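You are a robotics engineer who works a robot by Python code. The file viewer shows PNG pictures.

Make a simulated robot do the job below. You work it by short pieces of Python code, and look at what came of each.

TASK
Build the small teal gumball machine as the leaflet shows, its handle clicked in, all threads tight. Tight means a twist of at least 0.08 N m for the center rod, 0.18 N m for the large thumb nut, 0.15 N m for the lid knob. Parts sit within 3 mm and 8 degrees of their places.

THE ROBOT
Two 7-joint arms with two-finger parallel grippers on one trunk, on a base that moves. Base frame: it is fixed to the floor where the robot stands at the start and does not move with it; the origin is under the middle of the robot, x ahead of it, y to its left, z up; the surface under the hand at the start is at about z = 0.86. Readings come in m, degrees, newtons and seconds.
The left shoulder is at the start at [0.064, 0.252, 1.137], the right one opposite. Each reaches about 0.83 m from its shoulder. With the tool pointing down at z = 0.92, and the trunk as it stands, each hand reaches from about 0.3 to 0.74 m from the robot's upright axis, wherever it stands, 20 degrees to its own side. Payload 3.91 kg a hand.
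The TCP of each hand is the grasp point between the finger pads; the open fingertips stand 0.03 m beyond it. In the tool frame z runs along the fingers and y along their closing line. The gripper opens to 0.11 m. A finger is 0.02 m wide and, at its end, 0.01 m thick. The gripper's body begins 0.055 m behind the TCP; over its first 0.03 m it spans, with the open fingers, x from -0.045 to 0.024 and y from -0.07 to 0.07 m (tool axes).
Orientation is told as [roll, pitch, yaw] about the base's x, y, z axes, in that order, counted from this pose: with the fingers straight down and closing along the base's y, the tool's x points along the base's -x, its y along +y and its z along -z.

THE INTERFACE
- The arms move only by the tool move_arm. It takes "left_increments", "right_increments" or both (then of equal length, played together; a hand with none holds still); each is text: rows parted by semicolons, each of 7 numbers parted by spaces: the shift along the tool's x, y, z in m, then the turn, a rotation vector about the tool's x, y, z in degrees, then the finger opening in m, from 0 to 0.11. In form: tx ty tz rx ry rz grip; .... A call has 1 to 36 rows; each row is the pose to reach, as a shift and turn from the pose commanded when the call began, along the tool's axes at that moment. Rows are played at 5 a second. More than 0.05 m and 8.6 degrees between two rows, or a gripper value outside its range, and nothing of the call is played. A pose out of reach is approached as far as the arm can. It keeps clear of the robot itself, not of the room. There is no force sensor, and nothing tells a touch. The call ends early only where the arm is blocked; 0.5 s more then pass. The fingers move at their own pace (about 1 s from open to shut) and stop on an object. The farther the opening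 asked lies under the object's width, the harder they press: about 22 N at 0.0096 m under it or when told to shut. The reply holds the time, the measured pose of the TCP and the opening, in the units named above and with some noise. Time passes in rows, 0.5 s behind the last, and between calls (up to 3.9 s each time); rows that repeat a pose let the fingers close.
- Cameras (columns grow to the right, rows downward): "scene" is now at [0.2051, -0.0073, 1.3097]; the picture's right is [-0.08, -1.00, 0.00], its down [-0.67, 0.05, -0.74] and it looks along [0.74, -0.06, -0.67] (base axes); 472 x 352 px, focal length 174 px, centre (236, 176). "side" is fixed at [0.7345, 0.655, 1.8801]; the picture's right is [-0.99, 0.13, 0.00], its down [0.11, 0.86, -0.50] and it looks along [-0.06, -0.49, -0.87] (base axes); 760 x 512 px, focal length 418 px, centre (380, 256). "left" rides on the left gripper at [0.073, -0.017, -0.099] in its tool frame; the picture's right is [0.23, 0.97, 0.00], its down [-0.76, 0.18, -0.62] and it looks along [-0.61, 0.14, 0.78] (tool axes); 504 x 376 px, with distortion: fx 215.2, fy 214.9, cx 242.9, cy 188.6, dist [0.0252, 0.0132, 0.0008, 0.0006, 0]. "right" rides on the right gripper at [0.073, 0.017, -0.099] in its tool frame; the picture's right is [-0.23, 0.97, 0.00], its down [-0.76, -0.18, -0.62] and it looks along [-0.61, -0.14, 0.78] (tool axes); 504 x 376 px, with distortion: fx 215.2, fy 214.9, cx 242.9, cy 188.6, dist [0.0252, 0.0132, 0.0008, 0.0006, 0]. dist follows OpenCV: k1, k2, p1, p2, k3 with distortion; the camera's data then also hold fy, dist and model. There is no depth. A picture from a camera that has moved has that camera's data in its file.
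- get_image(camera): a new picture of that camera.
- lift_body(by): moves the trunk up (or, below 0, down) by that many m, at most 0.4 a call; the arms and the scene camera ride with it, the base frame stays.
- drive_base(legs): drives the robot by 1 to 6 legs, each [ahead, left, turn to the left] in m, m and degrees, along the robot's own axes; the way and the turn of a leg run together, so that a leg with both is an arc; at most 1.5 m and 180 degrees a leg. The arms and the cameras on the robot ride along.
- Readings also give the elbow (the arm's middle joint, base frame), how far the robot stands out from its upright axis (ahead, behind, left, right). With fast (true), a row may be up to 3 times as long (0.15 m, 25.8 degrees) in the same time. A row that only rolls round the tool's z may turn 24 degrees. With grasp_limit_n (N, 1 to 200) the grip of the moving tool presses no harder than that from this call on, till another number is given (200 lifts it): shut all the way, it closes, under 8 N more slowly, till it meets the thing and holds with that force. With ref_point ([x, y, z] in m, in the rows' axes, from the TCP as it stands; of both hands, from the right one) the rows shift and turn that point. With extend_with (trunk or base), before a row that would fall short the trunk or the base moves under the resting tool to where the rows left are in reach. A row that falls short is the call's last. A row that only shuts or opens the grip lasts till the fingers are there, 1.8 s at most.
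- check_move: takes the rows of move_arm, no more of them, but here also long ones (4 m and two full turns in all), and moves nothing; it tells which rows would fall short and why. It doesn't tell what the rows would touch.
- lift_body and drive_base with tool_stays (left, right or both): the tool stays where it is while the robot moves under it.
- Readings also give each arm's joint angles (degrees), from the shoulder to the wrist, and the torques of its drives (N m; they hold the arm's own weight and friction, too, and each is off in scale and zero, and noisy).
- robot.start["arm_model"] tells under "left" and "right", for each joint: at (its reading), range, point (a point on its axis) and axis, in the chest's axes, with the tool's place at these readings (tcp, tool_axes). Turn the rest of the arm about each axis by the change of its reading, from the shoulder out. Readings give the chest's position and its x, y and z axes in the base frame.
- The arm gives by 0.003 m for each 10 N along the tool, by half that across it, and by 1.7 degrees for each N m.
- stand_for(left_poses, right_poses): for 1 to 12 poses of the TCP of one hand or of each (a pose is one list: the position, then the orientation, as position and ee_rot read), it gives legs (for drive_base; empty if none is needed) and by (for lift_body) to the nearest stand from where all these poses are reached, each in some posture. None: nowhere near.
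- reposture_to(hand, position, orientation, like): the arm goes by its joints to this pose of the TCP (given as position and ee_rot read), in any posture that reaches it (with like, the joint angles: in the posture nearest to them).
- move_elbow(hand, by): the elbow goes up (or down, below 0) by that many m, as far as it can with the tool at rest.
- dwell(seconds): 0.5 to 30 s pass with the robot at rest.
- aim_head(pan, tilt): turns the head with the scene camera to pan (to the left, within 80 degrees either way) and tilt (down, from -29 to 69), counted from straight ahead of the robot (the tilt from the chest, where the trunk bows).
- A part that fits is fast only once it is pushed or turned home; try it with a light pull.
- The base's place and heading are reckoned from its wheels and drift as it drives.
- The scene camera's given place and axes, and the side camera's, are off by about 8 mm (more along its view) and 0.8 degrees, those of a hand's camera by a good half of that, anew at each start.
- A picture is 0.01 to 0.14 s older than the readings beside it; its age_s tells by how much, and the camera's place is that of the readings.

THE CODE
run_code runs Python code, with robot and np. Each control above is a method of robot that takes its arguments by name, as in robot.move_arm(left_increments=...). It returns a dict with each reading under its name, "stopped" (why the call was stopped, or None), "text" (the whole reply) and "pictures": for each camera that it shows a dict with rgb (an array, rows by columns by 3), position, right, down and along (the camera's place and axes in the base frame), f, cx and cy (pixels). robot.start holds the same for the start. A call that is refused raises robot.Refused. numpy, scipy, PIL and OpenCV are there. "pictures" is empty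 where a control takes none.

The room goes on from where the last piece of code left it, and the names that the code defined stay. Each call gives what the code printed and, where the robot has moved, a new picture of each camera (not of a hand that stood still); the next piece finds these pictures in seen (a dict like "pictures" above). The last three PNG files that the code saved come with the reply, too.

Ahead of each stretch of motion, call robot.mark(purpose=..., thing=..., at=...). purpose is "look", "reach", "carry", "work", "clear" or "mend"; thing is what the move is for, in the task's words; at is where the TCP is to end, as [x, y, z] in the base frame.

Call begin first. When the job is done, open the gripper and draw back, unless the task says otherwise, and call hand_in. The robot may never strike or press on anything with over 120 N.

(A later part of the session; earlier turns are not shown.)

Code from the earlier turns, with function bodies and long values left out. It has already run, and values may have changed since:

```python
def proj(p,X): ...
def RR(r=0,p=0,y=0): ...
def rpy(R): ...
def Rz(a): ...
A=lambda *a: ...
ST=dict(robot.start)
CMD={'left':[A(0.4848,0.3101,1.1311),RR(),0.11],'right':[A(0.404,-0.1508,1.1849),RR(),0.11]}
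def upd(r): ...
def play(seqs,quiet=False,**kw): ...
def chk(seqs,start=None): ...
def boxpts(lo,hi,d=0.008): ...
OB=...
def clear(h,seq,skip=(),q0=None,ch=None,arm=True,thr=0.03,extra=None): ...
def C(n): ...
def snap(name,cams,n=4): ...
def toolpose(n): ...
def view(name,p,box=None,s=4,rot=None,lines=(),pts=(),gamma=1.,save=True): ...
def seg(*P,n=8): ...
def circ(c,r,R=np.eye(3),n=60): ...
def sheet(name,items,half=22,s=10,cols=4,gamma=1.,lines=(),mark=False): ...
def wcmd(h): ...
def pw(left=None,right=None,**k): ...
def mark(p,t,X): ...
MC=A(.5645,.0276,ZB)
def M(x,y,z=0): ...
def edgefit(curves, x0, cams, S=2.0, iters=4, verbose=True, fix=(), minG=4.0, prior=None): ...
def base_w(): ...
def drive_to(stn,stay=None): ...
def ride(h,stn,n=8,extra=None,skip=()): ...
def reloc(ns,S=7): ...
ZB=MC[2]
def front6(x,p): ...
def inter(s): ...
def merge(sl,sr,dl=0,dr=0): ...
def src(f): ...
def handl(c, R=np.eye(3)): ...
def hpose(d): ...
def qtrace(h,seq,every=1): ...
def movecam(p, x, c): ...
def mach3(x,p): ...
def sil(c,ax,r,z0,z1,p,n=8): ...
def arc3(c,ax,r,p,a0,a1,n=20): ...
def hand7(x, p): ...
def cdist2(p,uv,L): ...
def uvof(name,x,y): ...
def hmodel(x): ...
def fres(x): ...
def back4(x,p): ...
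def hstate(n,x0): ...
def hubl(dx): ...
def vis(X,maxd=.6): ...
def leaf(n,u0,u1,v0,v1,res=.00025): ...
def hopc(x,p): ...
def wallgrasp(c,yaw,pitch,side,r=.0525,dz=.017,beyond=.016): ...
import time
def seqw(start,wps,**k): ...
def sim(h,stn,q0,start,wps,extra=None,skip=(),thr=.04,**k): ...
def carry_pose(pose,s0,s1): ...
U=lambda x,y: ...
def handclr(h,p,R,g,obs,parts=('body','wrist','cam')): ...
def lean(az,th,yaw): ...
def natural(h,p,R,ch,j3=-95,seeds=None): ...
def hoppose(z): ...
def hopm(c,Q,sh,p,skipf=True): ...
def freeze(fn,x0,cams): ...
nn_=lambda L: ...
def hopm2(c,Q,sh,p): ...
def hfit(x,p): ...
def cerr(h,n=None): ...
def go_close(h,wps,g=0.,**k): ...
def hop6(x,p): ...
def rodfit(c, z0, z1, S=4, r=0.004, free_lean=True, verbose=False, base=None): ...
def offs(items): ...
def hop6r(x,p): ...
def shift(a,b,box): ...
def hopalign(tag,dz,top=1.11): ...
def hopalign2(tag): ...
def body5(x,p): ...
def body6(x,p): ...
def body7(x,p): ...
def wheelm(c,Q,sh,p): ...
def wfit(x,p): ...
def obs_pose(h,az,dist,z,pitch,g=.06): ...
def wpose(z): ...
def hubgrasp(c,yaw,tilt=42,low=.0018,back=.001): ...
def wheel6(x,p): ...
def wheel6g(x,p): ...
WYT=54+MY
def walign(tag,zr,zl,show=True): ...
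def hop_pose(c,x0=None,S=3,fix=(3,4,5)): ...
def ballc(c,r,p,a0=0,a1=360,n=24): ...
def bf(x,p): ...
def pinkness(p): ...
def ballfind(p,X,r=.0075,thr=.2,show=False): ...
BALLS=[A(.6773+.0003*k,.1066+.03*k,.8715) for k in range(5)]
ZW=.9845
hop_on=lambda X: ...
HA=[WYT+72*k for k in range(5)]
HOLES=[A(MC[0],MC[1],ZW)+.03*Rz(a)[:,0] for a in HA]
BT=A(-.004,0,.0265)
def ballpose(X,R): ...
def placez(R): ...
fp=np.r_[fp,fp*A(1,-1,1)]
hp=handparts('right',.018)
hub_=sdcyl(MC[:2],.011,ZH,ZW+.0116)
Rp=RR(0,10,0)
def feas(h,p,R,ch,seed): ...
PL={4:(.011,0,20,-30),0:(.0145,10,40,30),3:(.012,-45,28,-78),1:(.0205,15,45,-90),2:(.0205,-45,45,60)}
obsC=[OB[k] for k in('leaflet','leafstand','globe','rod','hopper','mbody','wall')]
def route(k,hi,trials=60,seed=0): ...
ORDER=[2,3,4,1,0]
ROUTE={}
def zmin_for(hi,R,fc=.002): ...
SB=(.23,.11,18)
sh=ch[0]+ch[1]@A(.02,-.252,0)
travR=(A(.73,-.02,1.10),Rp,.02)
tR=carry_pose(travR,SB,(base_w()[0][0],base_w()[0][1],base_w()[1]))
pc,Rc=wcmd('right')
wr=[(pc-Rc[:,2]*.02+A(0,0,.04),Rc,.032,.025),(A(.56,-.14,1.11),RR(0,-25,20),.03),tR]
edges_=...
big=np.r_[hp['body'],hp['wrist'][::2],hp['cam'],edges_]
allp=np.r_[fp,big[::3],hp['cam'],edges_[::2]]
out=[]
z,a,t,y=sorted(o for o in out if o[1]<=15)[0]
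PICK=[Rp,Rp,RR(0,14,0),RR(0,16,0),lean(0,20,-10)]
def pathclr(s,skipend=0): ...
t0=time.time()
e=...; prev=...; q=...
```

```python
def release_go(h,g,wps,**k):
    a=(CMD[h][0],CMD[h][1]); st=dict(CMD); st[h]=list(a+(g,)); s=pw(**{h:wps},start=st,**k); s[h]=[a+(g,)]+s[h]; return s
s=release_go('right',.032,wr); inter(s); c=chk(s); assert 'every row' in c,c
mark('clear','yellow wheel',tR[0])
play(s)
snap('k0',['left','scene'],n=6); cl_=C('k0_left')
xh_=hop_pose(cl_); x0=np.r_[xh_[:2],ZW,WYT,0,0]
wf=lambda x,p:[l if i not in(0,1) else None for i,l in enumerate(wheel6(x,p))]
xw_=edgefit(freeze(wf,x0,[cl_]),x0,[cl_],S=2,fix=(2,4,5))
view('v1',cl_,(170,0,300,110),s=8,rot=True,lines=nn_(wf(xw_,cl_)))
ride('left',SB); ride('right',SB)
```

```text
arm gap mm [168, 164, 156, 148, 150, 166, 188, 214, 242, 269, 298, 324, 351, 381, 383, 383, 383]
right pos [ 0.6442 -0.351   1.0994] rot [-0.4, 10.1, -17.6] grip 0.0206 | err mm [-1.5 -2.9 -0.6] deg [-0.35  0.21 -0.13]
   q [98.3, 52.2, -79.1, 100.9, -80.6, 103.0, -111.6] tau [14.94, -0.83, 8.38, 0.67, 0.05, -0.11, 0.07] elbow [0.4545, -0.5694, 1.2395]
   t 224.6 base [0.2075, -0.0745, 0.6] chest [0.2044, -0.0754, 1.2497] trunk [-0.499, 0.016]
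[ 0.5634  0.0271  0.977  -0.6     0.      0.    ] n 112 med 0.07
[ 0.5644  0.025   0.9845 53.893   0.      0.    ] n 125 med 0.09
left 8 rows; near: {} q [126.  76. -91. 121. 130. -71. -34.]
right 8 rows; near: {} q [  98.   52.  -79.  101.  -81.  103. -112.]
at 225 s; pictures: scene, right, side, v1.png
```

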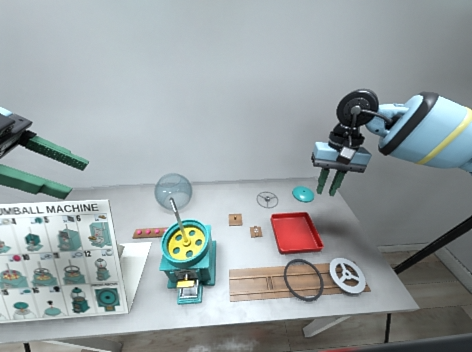

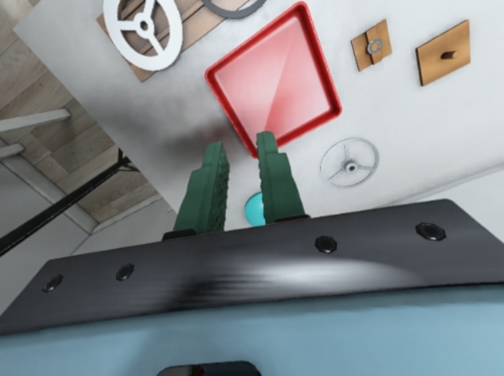

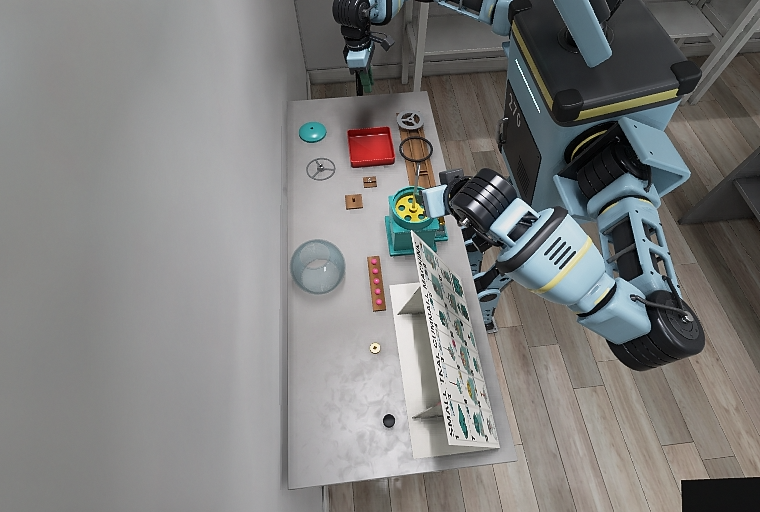

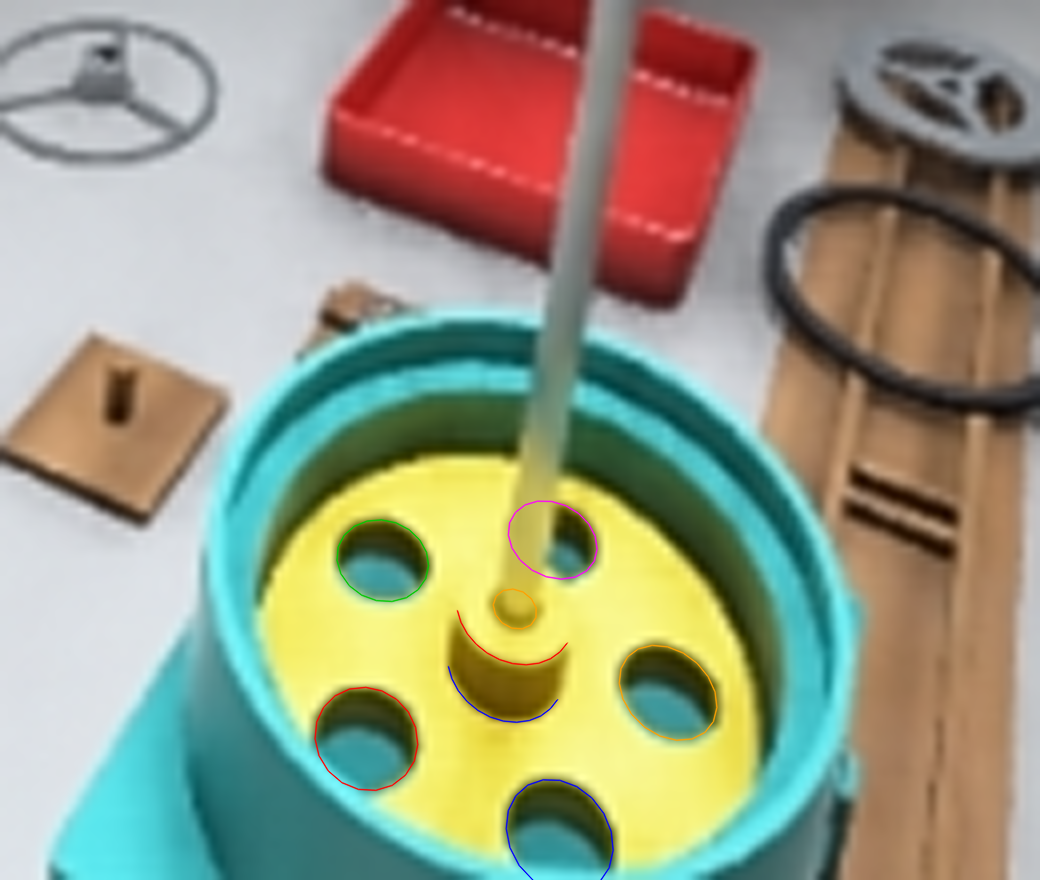

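```python
mark('reach','gumball 1',ballpose(BALLS[0],Rp)[0])
r=drive_to(SB)
snap('k1',['scene','left','right'])
reloc(['k1_scene','k1_left','k1_right']); print(base_w())
cr_=C('k1_right'); view('v1',cr_,(0,0,504,240),s=3,rot=True,lines=[ballc(b,.0075,cr_) for b in BALLS]+[circ(h_,.009) for h_ in HOLES])
```

```text
drive None
left pos [0.4929 0.4562 1.2447] rot [0.0, -42.0, -62.3] grip 0.0592 | err mm [0. 0. 0.] deg [0. 0. 0.]
   q [126.0, 76.4, -91.2, 120.7, 130.3, -71.2, -34.0] tau [11.4, -5.13, 6.03, -2.14, 0.35, 0.49, -0.16] elbow [0.1656, 0.6845, 1.2898]
right pos [ 0.7313 -0.0235  1.1015] rot [-0.2, 10.0, -0.1] grip 0.0206 | err mm [0. 0. 0.] deg [0. 0. 0.]
   q [98.3, 52.2, -79.1, 101.0, -80.7, 102.9, -111.6] tau [14.28, -0.21, 8.51, 0.53, 0.08, -0.06, 0.05] elbow [0.615, -0.29, 1.2419]
   t 227.2 base [0.2304, 0.1074, 17.9] chest [0.228, 0.107, 1.2483] trunk [-0.498, 0.016]
stand 6 [-1.2  4. ] 0.2 +- [0.5 0.4]
{'k1_scene': (44, 0.1), 'k1_left': (16, 0.09), 'k1_right': (7, 0.36)}
outl [('k1_right', 'rs_nr', 1.8)]
(array([0.2289, 0.1102, 0.    ]), np.float64(18.09758589752584))
at 227 s; pictures: scene, right, left, side, v1.png
```

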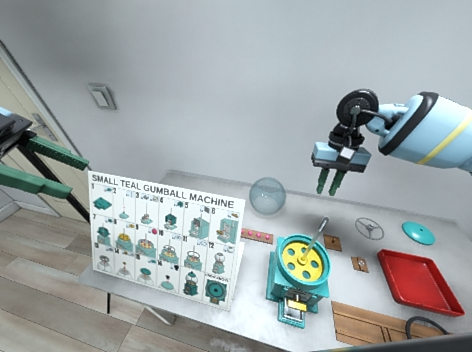

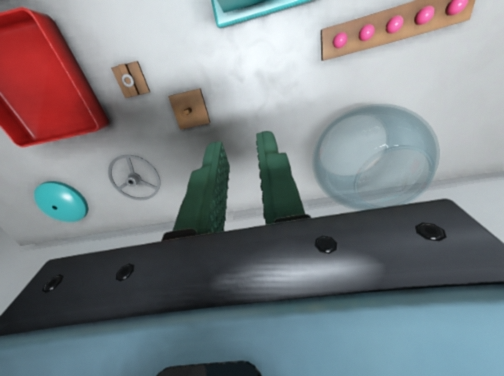

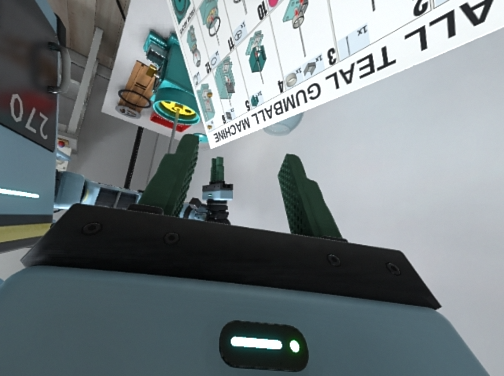

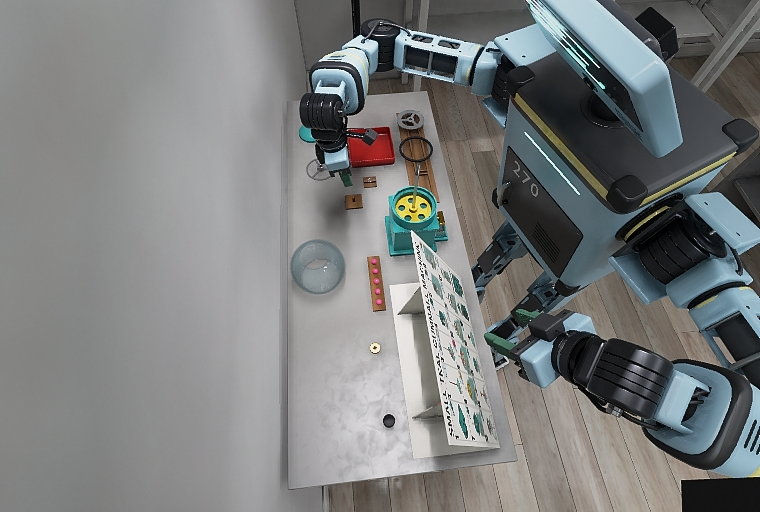

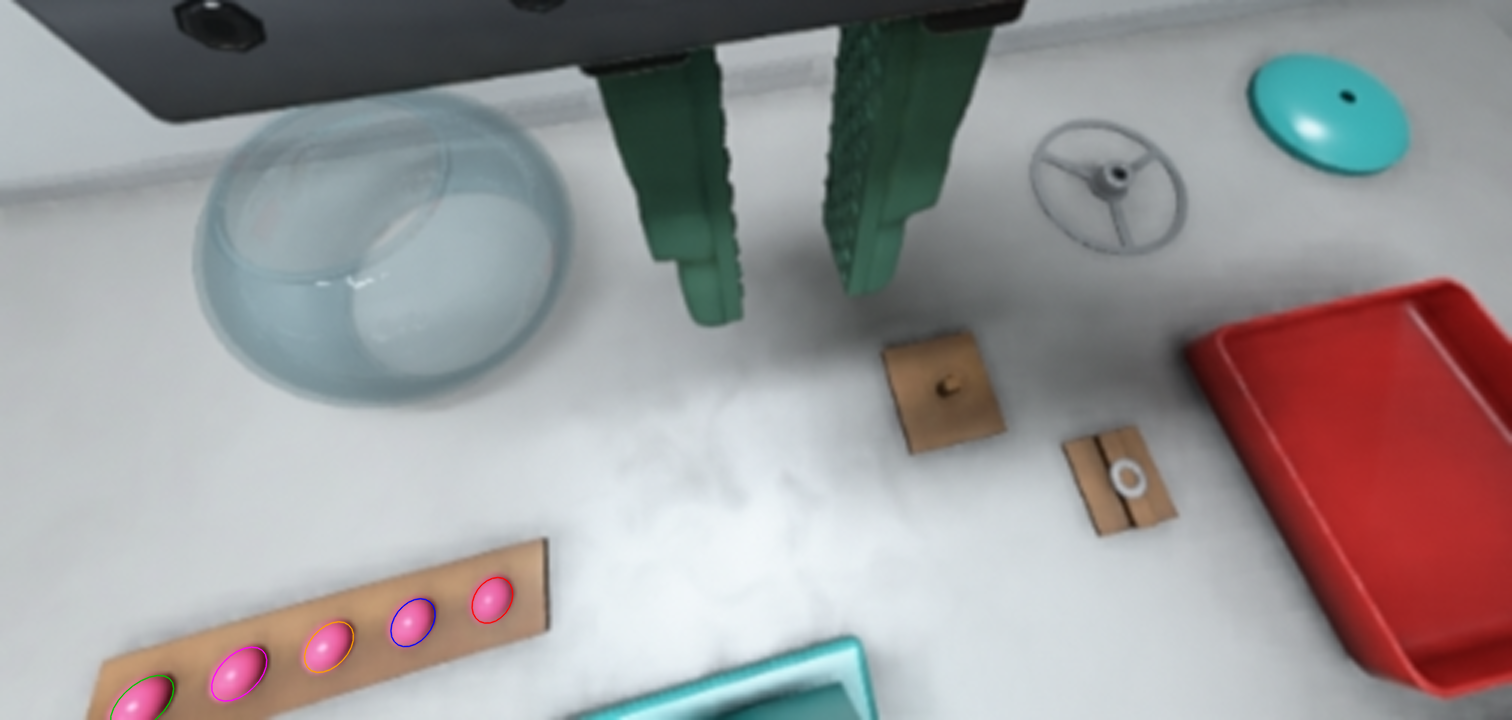

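```python
b,hd=base_w(); SB=(b[0],b[1],hd)
def hoverpose(k): return ballpose(BALLS[k]+A(0,0,.02),PICK[k])
def ballsee(tag,k):
    snap(tag,['right'],n=6); p=C(tag+'_right'); pts=[]
    for j in range(k,5):
        u=proj(p,BALLS[j])
        if not(10<u[0]<494 and 10<u[1]): continue
        r_=ballfind(p,BALLS[j]); 
        if r_ is None: continue
        v,a,uv=r_; t=(.8715-p['position'][2])/v[2]; X=p['position']+t*v; pts.append((j,X,np.sin(a)*t)); print(j,np.round((X-BALLS[j])*1e3,1),'r %.1f'%(np.sin(a)*t*1e3))
    u=proj(p,BALLS[k]); view('v1',p,(u[0]-70,u[1]-45,u[0]+110,u[1]+75),s=6,rot=True,lines=[ballc(X,.0075,p) for j,X,r_ in pts]); return pts
h_=hoverpose(0)
s=pw(None,[(A(.695,.085,.99),Rp,.0205),(h_[0]+A(0,0,.03),Rp,.0205,.03),(h_[0],Rp,.0205,.015)]); clear('right',s['right'],skip=('strip','table'))
c=chk(s); assert 'every row' in c,c
play(s); pts=ballsee('k2',0); print(cerr('right','k2_right'))
```

```text
right 10 rows; near: {} q [  83.   34.  -89.   96.  -96.   84. -100.]
right pos [0.6804 0.103  0.9166] rot [-0.3, 10.1, -0.1] grip 0.0206 | err mm [ 1.   0.8 -1.7] deg [-0.3   0.1   0.15]
   q [81.6, 33.6, -87.7, 96.1, -97.2, 85.2, -99.8] tau [15.45, 0.11, 8.3, 2.33, 0.08, -0.15, 0.03] elbow [0.6395, -0.1912, 1.1464]
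   t 229.5 base [0.2304, 0.1076, 17.9] chest [0.2282, 0.1067, 1.2483] trunk [-0.498, 0.016]
0 [-0.1 -0.1  0. ] r 8.2
1 [-0.7  0.3  0. ] r 7.6
2 [-0.5  0.1  0. ] r 7.8
3 [-0.6  0.3  0. ] r 7.8
4 [-0.7  0.4  0. ] r 7.7
[-0.0018  0.0005 -0.0012]
at 230 s; pictures: scene, right, side, v1.png
```

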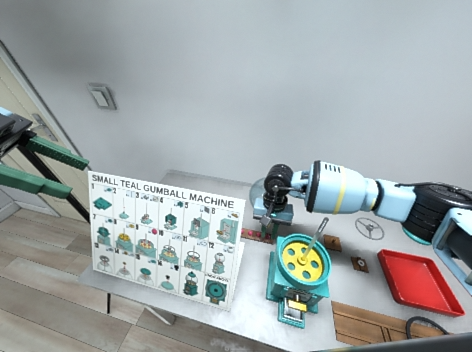

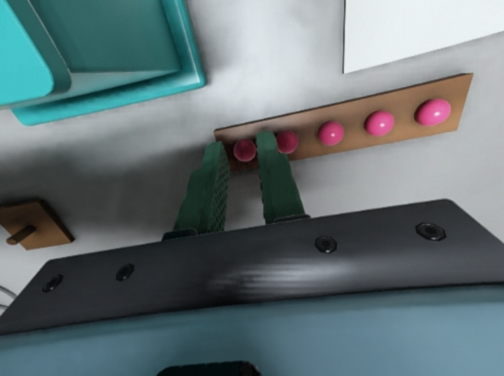

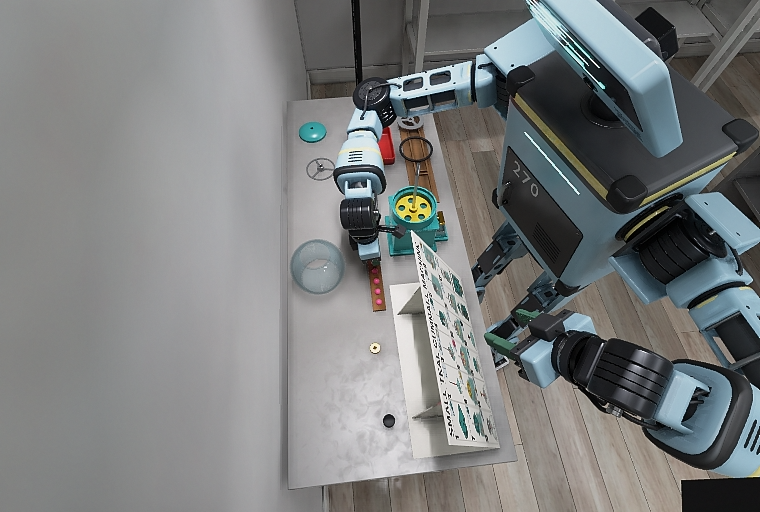

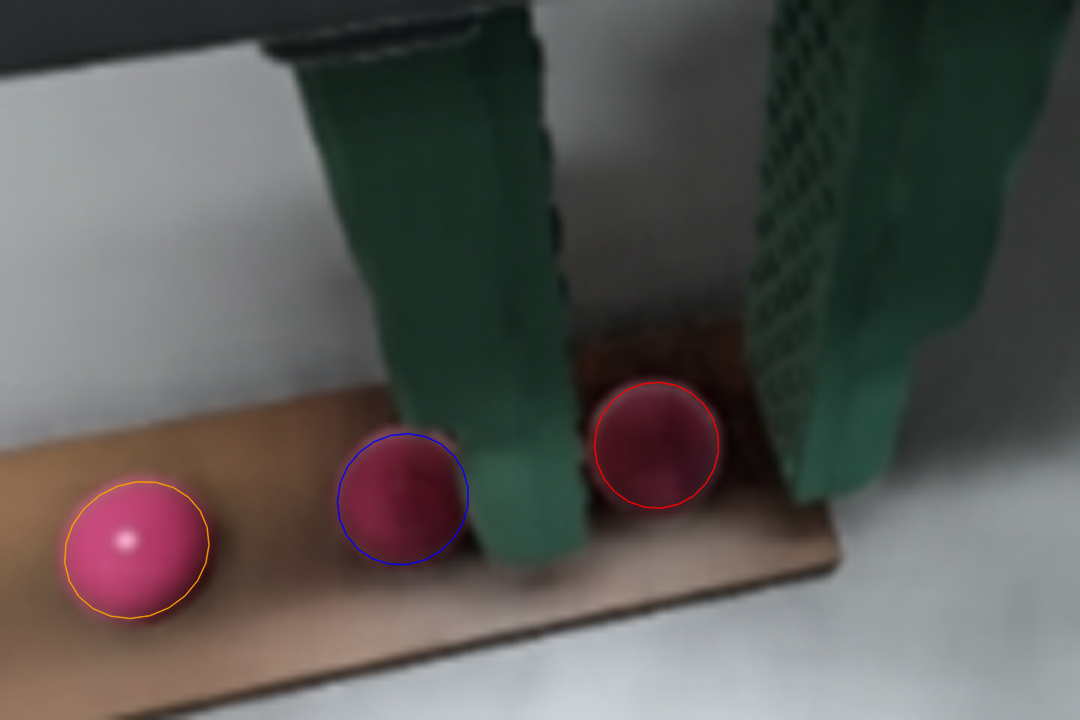

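```python
def ballgrab(tag,k,pts):
    X=BALLS[k]+np.median([x-BALLS[j] for j,x,r_ in pts],0)
    pt,Rt=toolpose(tag+'_right'); d=X-(pt+Rt@BT); print('move',np.round(d*1e3,1)); pc,Rc=wcmd('right')
    go_close('right',[(pc+A(d[0],d[1],-.006),Rc,None,.007),(pc+d,Rc,None,.007)],g=.008)
    snap(tag+'g',['right'],n=4); p=C(tag+'g_right'); pt,Rt=toolpose(tag+'g_right'); Xb=pt+Rt@BT
    v,a,uv=ballfind(p,Xb); t=(.8715-p['position'][2])/v[2]; X=p['position']+t*v; bt=Rt.T@(X-pt); print('ball in tool',np.round(bt*1e3,1))
    u=proj(p,Xb); view('v1',p,(u[0]-60,u[1]-40,u[0]+70,u[1]+50),s=7,rot=True,lines=[ballc(Xb,.0075,p)],gamma=.7); return bt
bt=ballgrab('k2',0,pts)
```

```text
move [  1.2  -0.1 -18.8]
right pos [0.6803 0.1025 0.898 ] rot [-0.1, 10.1, -0.1] grip 0.0148 | err mm [-0.3  0.4 -1.5] deg [-0.1   0.1   0.12]
   q [80.9, 33.1, -89.5, 94.3, -97.8, 82.8, -100.8] tau [14.53, 0.78, 7.4, 2.12, -0.01, -0.13, 0.08] elbow [0.6363, -0.1881, 1.1441]
   t 231.2 base [0.2304, 0.1076, 17.9] chest [0.2277, 0.1066, 1.2486] trunk [-0.498, 0.016]
ball in tool [-4.  -0.2 26.5]
at 231 s; pictures: scene, right, side, v1.png
```

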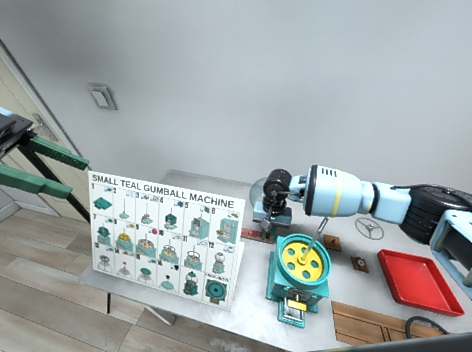

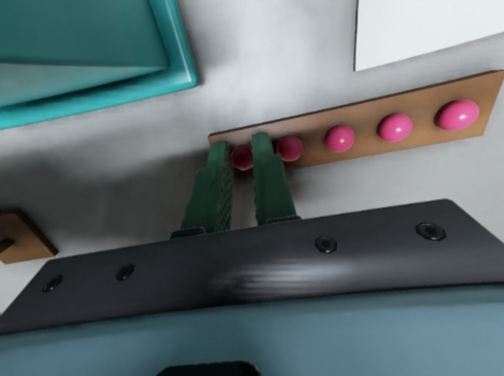

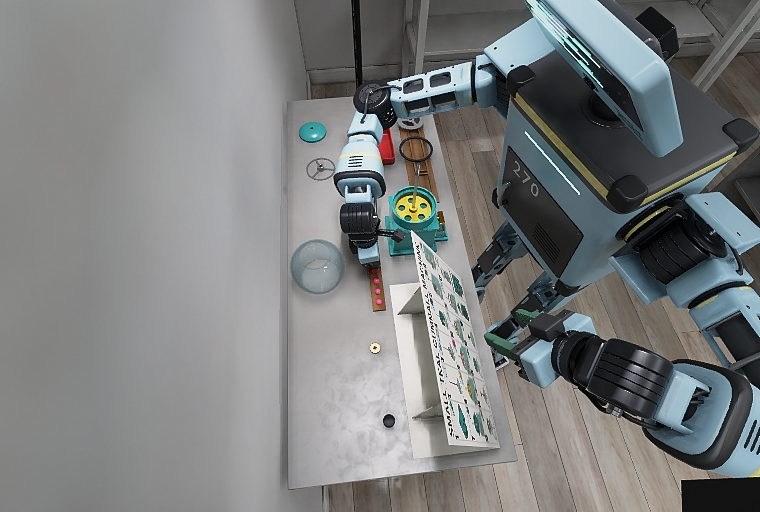

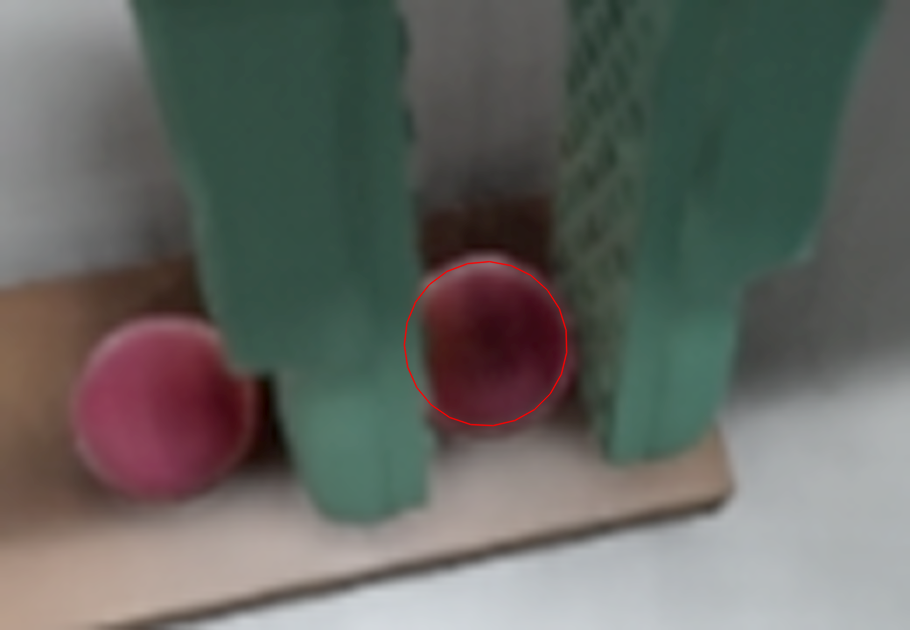

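```python
WF=lambda x,p:[l if i not in(0,1) else None for i,l in enumerate(wheel6(x,p))]
def holesee(tag,hi):
    snap(tag,['right','scene'],n=6); p=C(tag+'_right'); pt,Rt=toolpose(tag+'_right'); Xb=pt+Rt@BT
    xh_=hop_pose(p,S=3)
    x0=np.r_[xh_[:2],xh_[2]+.0085,WYT+.4,0,0]
    try: xw_=edgefit(freeze(WF,x0,[p]),x0,[p],S=2,fix=(2,4,5))
    except Exception as e: xw_=x0
    H=xw_[:3]+.03*Rz(xw_[3]+72*hi)[:,0]; print('hole - ball mm',np.round((H-Xb)*1e3,1))
    u=proj(p,(H+xw_[:3])/2); view('v1',p,(u[0]-110,u[1]-90,u[0]+110,u[1]+70),s=5,rot=True,lines=nn_(WF(xw_,p))+[ballc(Xb,.008,p),circ(xh_[:3]+A(0,0,.034),.0577)],gamma=.8); return H-Xb
def ballcarry(k):
    hi=ORDER[k]; pc,Rc=wcmd('right'); g=CMD['right'][2]
    wp=[(pc+A(0,0,.03),Rc,g,.015)]+[(w[0],w[1],g,.03) for w in ROUTE[k][2]]; wp[-1]=wp[-1][:3]+(.02,)
    s=pw(None,wp,w=7.5); clear('right',[(a,b_,.016) for a,b_,c_ in s['right']],skip=('strip','table'),thr=.02); c=chk(s); assert 'every row' in c,c
    mark('carry','gumball %d'%(k+1),ballpose(HOLES[hi]+A(0,0,PL[hi][0]),wp[-1][1])[0]); play(s)
ballcarry(0); d=holesee('k3',2)
```

```text
right 29 rows; near: {'finger-rod': (10, 28), 'body-rod': (11, 28), 'finger-wheel': (16, 28), 'finger-hopper': (18, 28)} q [ 83.  75. -88. 126. -48.  60.  10.]
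right pos [0.5544 0.0004 1.0427] rot [-55.2, -0.1, -140.4] grip 0.0149 | err mm [-0.1 -0.6 -0.5] deg [ 0.09  0.2  -0.2 ]
   q [82.0, 75.5, -87.4, 126.4, -48.2, 59.6, 9.7] tau [8.01, 2.87, 7.36, 2.01, 0.56, -0.31, 0.0] elbow [0.5246, -0.3932, 1.2127]
   t 237.5 base [0.2304, 0.1076, 17.9] chest [0.2282, 0.1067, 1.2483] trunk [-0.498, 0.016]
[ 0.5646  0.0285  0.9768 -0.6     0.      0.    ] n 94 med 0.17
[ 0.5645  0.0283  0.9853 53.6106  0.      0.    ] n 112 med 0.18
hole - ball mm [ -1.1   0.2 -41.3]
at 237 s; pictures: scene, right, side, v1.png
```

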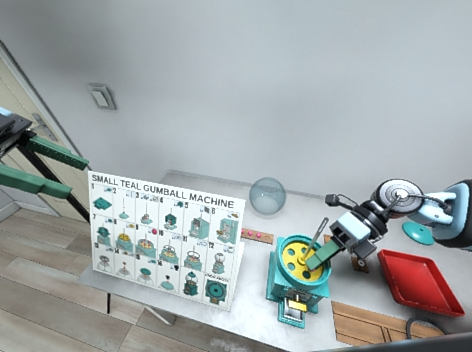

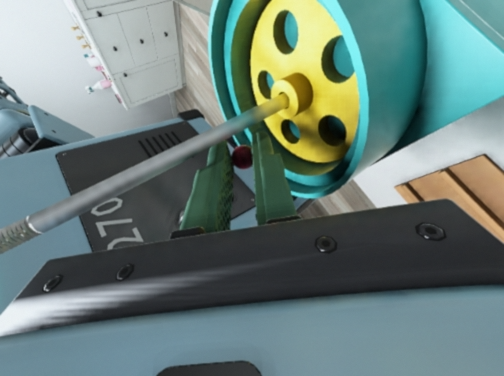

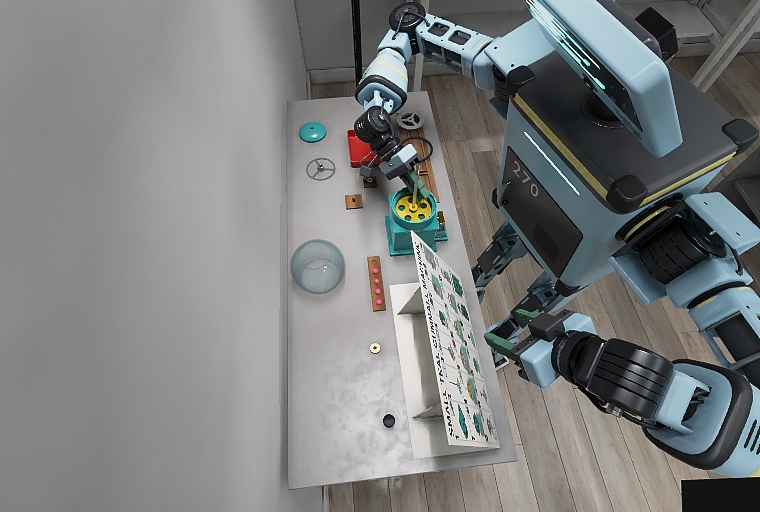

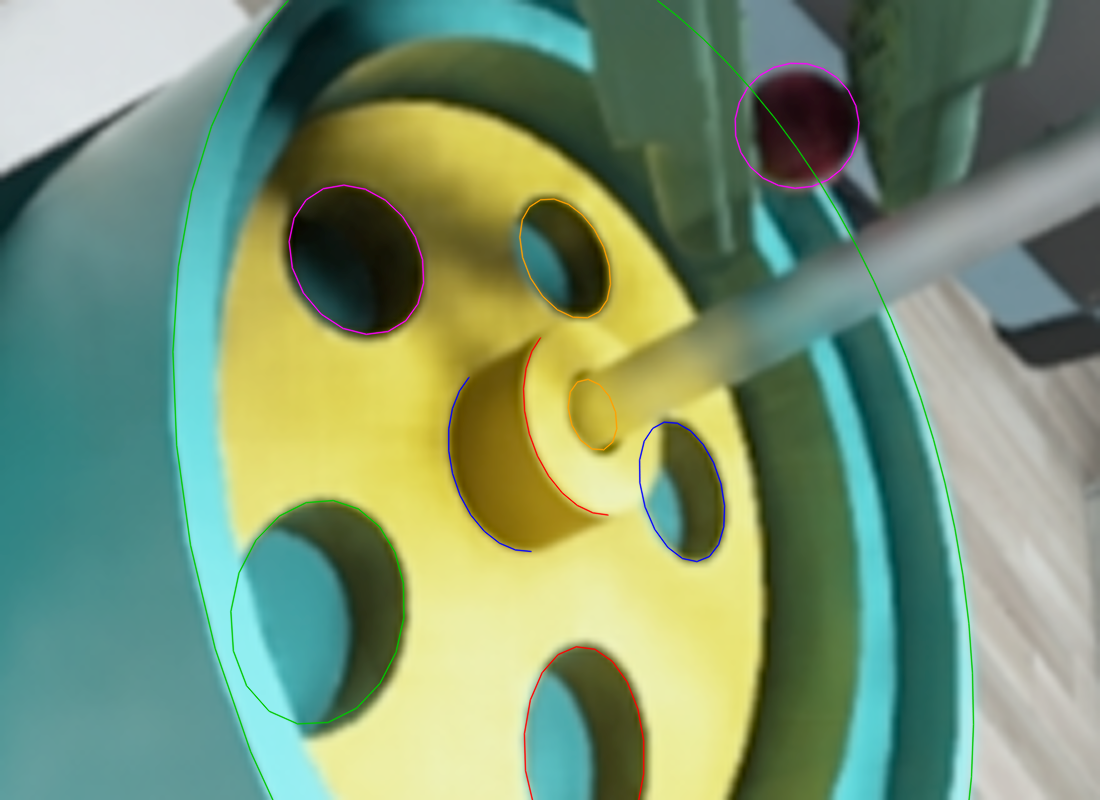

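```python
def drift(R,h,r=.008,vp=.05,gap=.002):
    # ball released between tilted pads: where its centre is (xy) when it is 3 mm above the wheel's top
    n=R[:,1]*np.sign(R[2,1]); g=A(0,0,-9.81); gt=g-n*(g@n); X=np.zeros(3); V=np.zeros(3); t=0; dt=2e-4
    bt=BT.copy()
    while X[2]>-(h-.003) and t<1:
        sh_=-n*min(vp*t,gap); vpad=-n*vp*(vp*t<gap)
        q=R.T@(X-sh_)+bt; cp=A(np.clip(q[0],-.01,.01),0,min(q[2],.03)); C_=R@(cp-bt)-n*r+sh_
        d=X-C_; dist=np.linalg.norm(d); nn=d/dist; a=g.copy()
        if dist<=r+1e-5:
            vr=V-vpad; vn=vr@nn
            if vn<0: V=V-vn*nn
            a=(g-nn*(g@nn))*5/7 if g@nn<0 else g
        V=V+a*dt; X=X+V*dt; t+=dt
    return X,V
def finger_ok(p,R,g=.0195,fc=.0015):
    F=np.r_[boxpts(A(-.01,g/2,0.0),A(.01,g/2+.01,.03),.003),boxpts(A(-.01,g/2,-.055),A(.01,g/2+.016,0.0),.004)]; F=np.r_[F,F*A(1,-1,1)]@R.T+p
    B=big@R.T+p; return hop_on(F).min(),hub_(F).min(),OB['rod'](F).min(),OB['rod'](B).min()
def release_pt(hi,R):
    for h in np.arange(.009,.035,.001):
        X,V=drift(R,h); off=-A(X[0],X[1],0)*.9; p,_=ballpose(HOLES[hi]+off+A(0,0,h),R); c_=finger_ok(p,R)
        low=(((fp-BT)@R.T)[:,2].min()+h)
        if min(c_[:2])>.002 and low>.002: print('h',round(h*1e3),'off',np.round(off*1e3,1),'v',np.round(V,2),'clr',np.round(np.array(c_)*1e3,1)); return off+A(0,0,h)
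RELP={hi:release_pt(hi,lean(*PL[hi][1:])) for hi in range(5)}
```

```text
h 17 off [ 0. -0. -0.] v [-0.    0.   -0.52] clr [ 2.5  7.6  9.4 12.3]
h 28 off [ 7.7 -2.8 -0. ] v [-0.14  0.05 -0.66] clr [ 5.9  2.4  6.2 12.8]
h 29 off [ 6.3 -7.5 -0. ] v [-0.1   0.12 -0.67] clr [ 2.6  3.9  9.7 20.8]
h 13 off [ 0.  0. -0.] v [-0.   -0.   -0.44] clr [ 3.7  4.  10.8 16.9]
h 12 off [ 0.  0. -0.] v [-0.   -0.   -0.42] clr [ 2.1  5.6 11.7 17.5]
at 237 s; pictures: none, as the robot has not moved
```

```python
def balldrop(tag,hi,d,lead=None):
    pc,Rc=wcmd('right'); dd=d+(RELP[hi] if lead is None else lead); print('move',np.round(dd*1e3,1))
    go_close('right',[(pc+A(dd[0],dd[1],dd[2]*.5),Rc,None,.007),(pc+dd,Rc,None,.006)],g=.0195)
    snap(tag,['right','scene','side'],n=4); p=C(tag+'_right'); u=proj(p,HOLES[hi])
    view('v1',p,(u[0]-100,u[1]-80,u[0]+100,u[1]+70),s=5,rot=True,gamma=.8)
    sheet('v2',[(tag+'_scene',M(0,0,.11)),(tag+'_side',M(0,0,.11))],half=32,s=9,cols=2)
balldrop('k4',2,d)
```

```text
move [  5.2  -7.2 -12.3]
right pos [ 0.5594 -0.0067  1.0302] rot [-55.1, -0.1, -140.4] grip 0.0194 | err mm [-0.3 -0.5 -0.7] deg [ 0.01  0.14 -0.2 ]
   q [80.6, 75.6, -87.8, 124.6, -48.2, 60.0, 6.9] tau [8.1, 2.63, 7.52, 2.24, 0.68, -0.25, 0.05] elbow [0.5212, -0.395, 1.2055]
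   t 239.2 base [0.2304, 0.1076, 17.9] chest [0.2282, 0.1067, 1.2483] trunk [-0.498, 0.016]
at 240 s; pictures: scene, right, side, v1.png, v2.png
```

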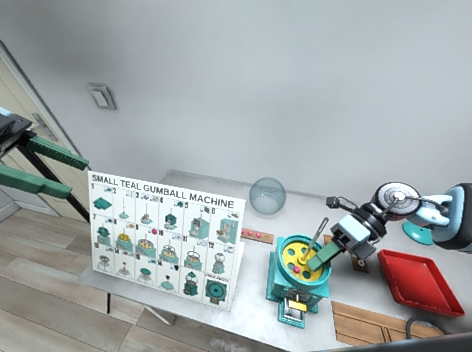

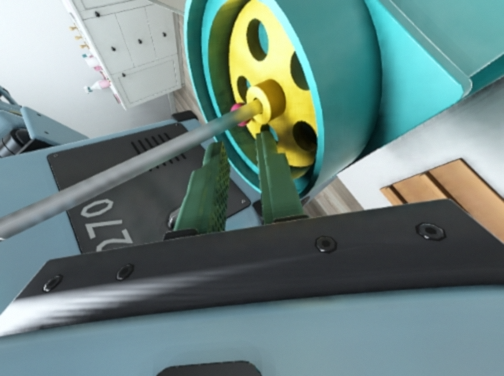

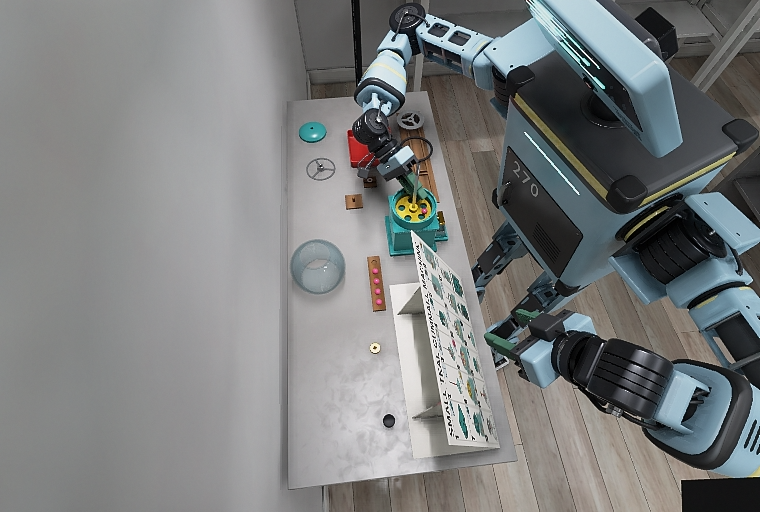

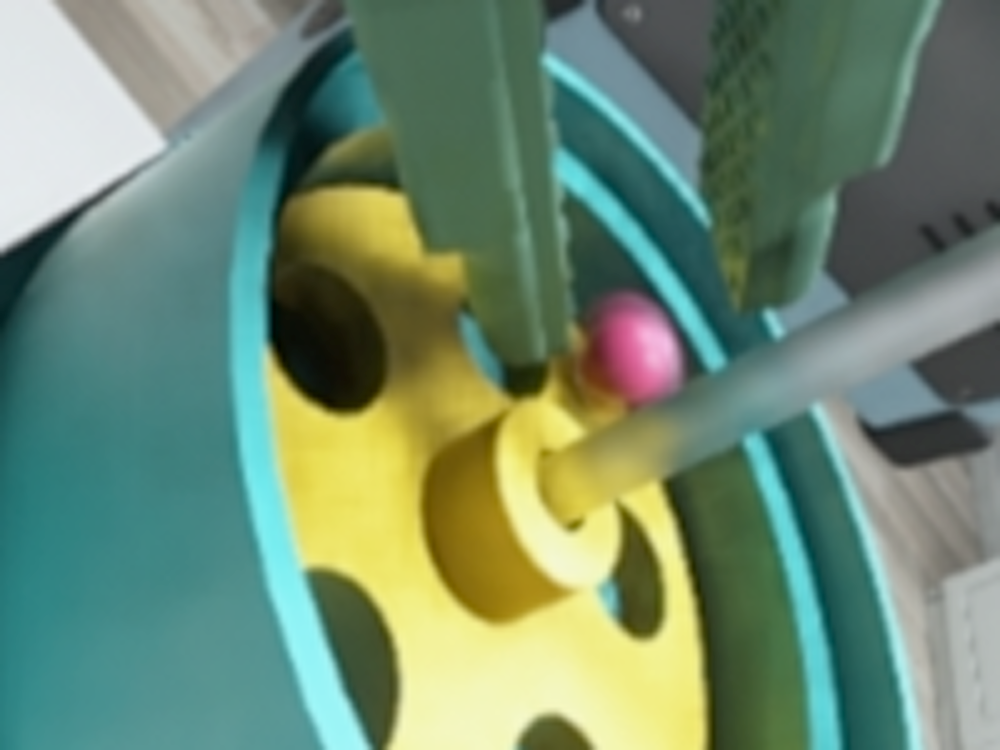

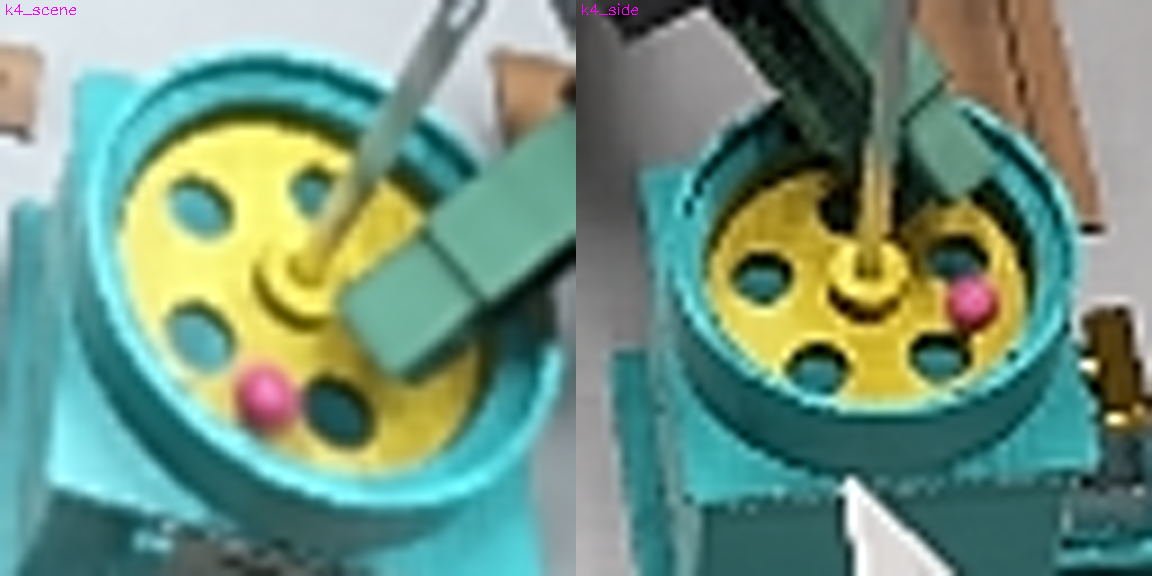

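```python
snap('k5',['right','scene','side','left'],n=6)
Xg=M(0,0,0)+A(0,0,ZW+.008-ZB)+.033*Rz(163)[:,0]
for n in ('k4_right','k5_right','k4_scene','k5_scene','k5_side'):
    p=C(n); r_=ballfind(p,Xg,r=.012)
    if r_:
        v=r_[0]; X=p['position']+v*(ZW+.008-p['position'][2])/v[2]; d_=X-MC; print(n,np.round(X*1e3,1),'r %.1f ang %.1f'%(np.hypot(*d_[:2])*1e3,np.degrees(np.arctan2(d_[1],d_[0]))))
sheet('v2',[('k5_scene',M(0,0,.11)),('k5_side',M(0,0,.11)),('k5_left',M(0,0,.11))],half=32,s=7,cols=3)
```

```text
k4_right [520.1  36.1 992.5] r 45.7 ang 169.8
k5_right [532.9  51.4 992.5] r 39.8 ang 143.9
k4_scene [534.3  36.8 992.5] r 32.0 ang 164.1
k5_scene [542.1  42.4 992.5] r 27.0 ang 147.9
k5_side [539.7  40.2 992.5] r 28.1 ang 154.3
at 240 s; pictures: v2.png
```

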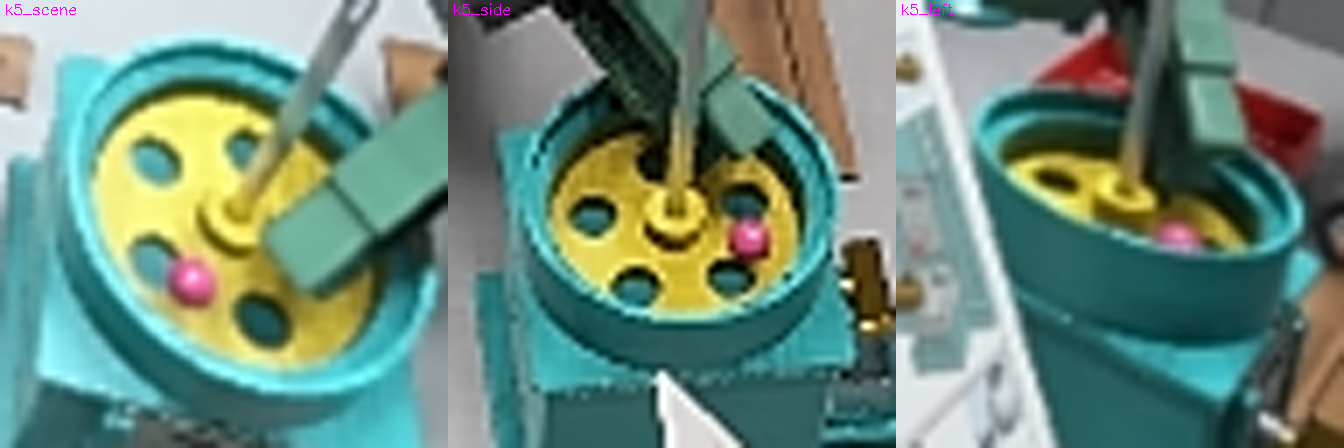

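```python
r=upd(robot.dwell(seconds=2))
snap('k6',['right','scene','side','left'],n=4)
sheet('v2',[('k6_scene',M(0,0,.11)),('k6_side',M(0,0,.11)),('k6_left',M(0,0,.11))],half=32,s=7,cols=3)
```

```text
at 242 s; pictures: scene, side, v2.png
```

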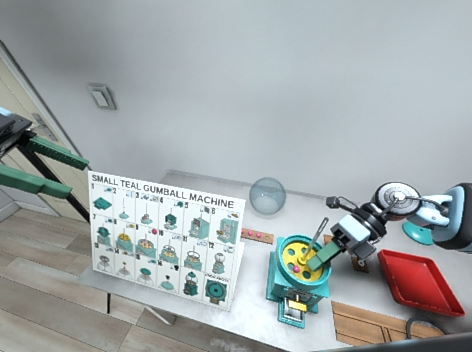

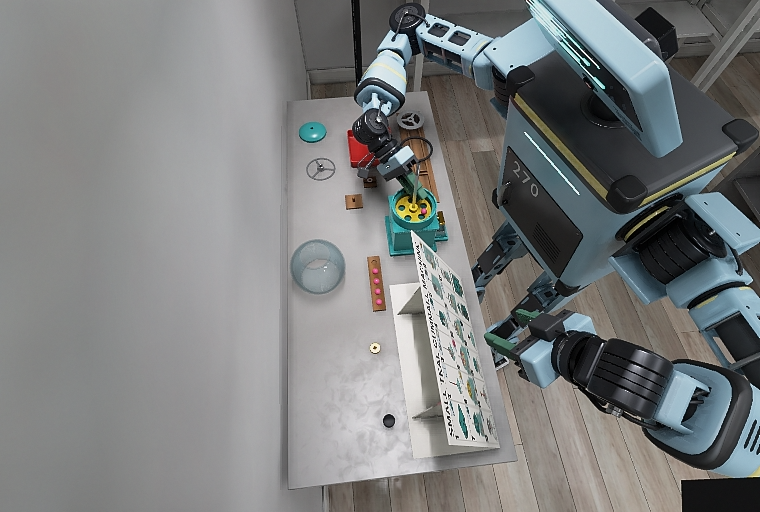

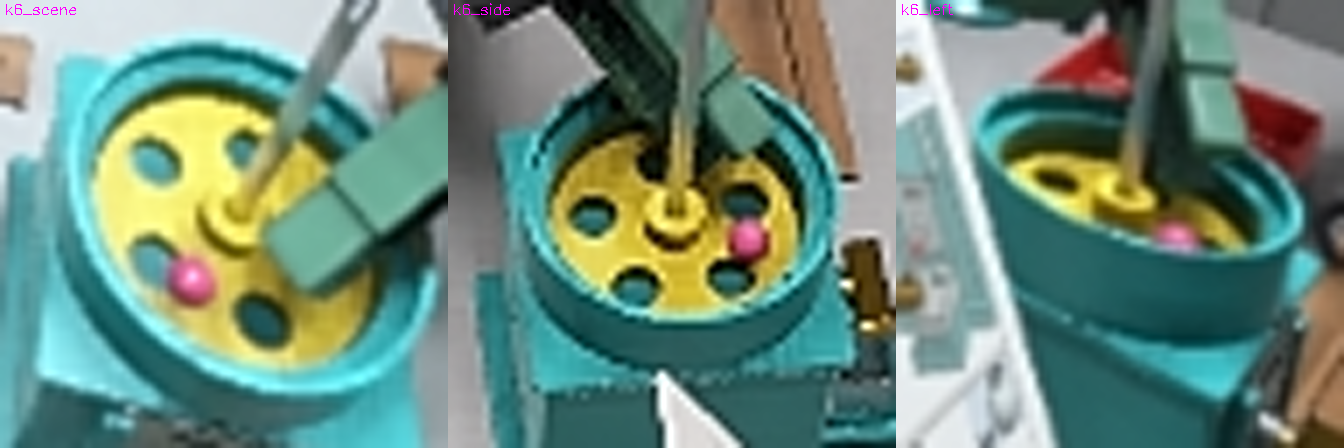

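```python
ORDER=[2,3,4,0,2]
def ballreturn(k,hi_prev,tag):
    b=route(k,hi_prev,120); wp=b[2]; print('return clr',round(b[1]*1e3)); pc,Rc=wcmd('right'); h_=hoverpose(k)
    W=[(A(pc[0],pc[1],wp[2][0][2]),Rc,.0205,.015),(wp[1][0],wp[1][1],.0205,.03),(wp[0][0],wp[0][1],.0205,.035),(h_[0]+A(0,0,.012),h_[1],.0205,.03),(h_[0],h_[1],.0205,.012)]
    s=pw(None,W,w=7.5); clear('right',s['right'],skip=('strip','table'),thr=.02); return s
s=ballreturn(1,2,'k7')
```

```text
return clr 16
right 26 rows; near: {'finger-hopper': (7, 0), 'finger-wheel': (7, 0), 'finger-rod': (11, 0)} q [ 84.  29. -91.  92. -95.  83. -99.]
at 242 s; pictures: none, as the robot has not moved
```

```python
c=chk(s); assert 'every row' in c,c
mark('reach','gumball 2',ballpose(BALLS[1],PICK[1])[0]); play(s); pts=ballsee('k7',1)
```

```text
right pos [0.6805 0.1323 0.9168] rot [-0.1, 10.3, -0.1] grip 0.0194 | err mm [ 0.7  0.1 -1.5] deg [-0.1   0.3   0.12]
   q [84.5, 28.8, -91.1, 91.9, -94.7, 83.0, -99.0] tau [15.86, -0.89, 8.34, 1.85, 0.14, -0.17, 0.02] elbow [0.646, -0.161, 1.1552]
   t 247.6 base [0.2304, 0.1076, 17.9] chest [0.2282, 0.1068, 1.2483] trunk [-0.498, 0.016]
1 [ 0.9 -0.5  0. ] r 8.0
2 [ 0.4 -0.2  0. ] r 7.6
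3 [ 0.5 -0.4  0. ] r 7.8
4 [ 0.4 -0.5  0. ] r 7.7
at 248 s; pictures: scene, right, side, v1.png
```

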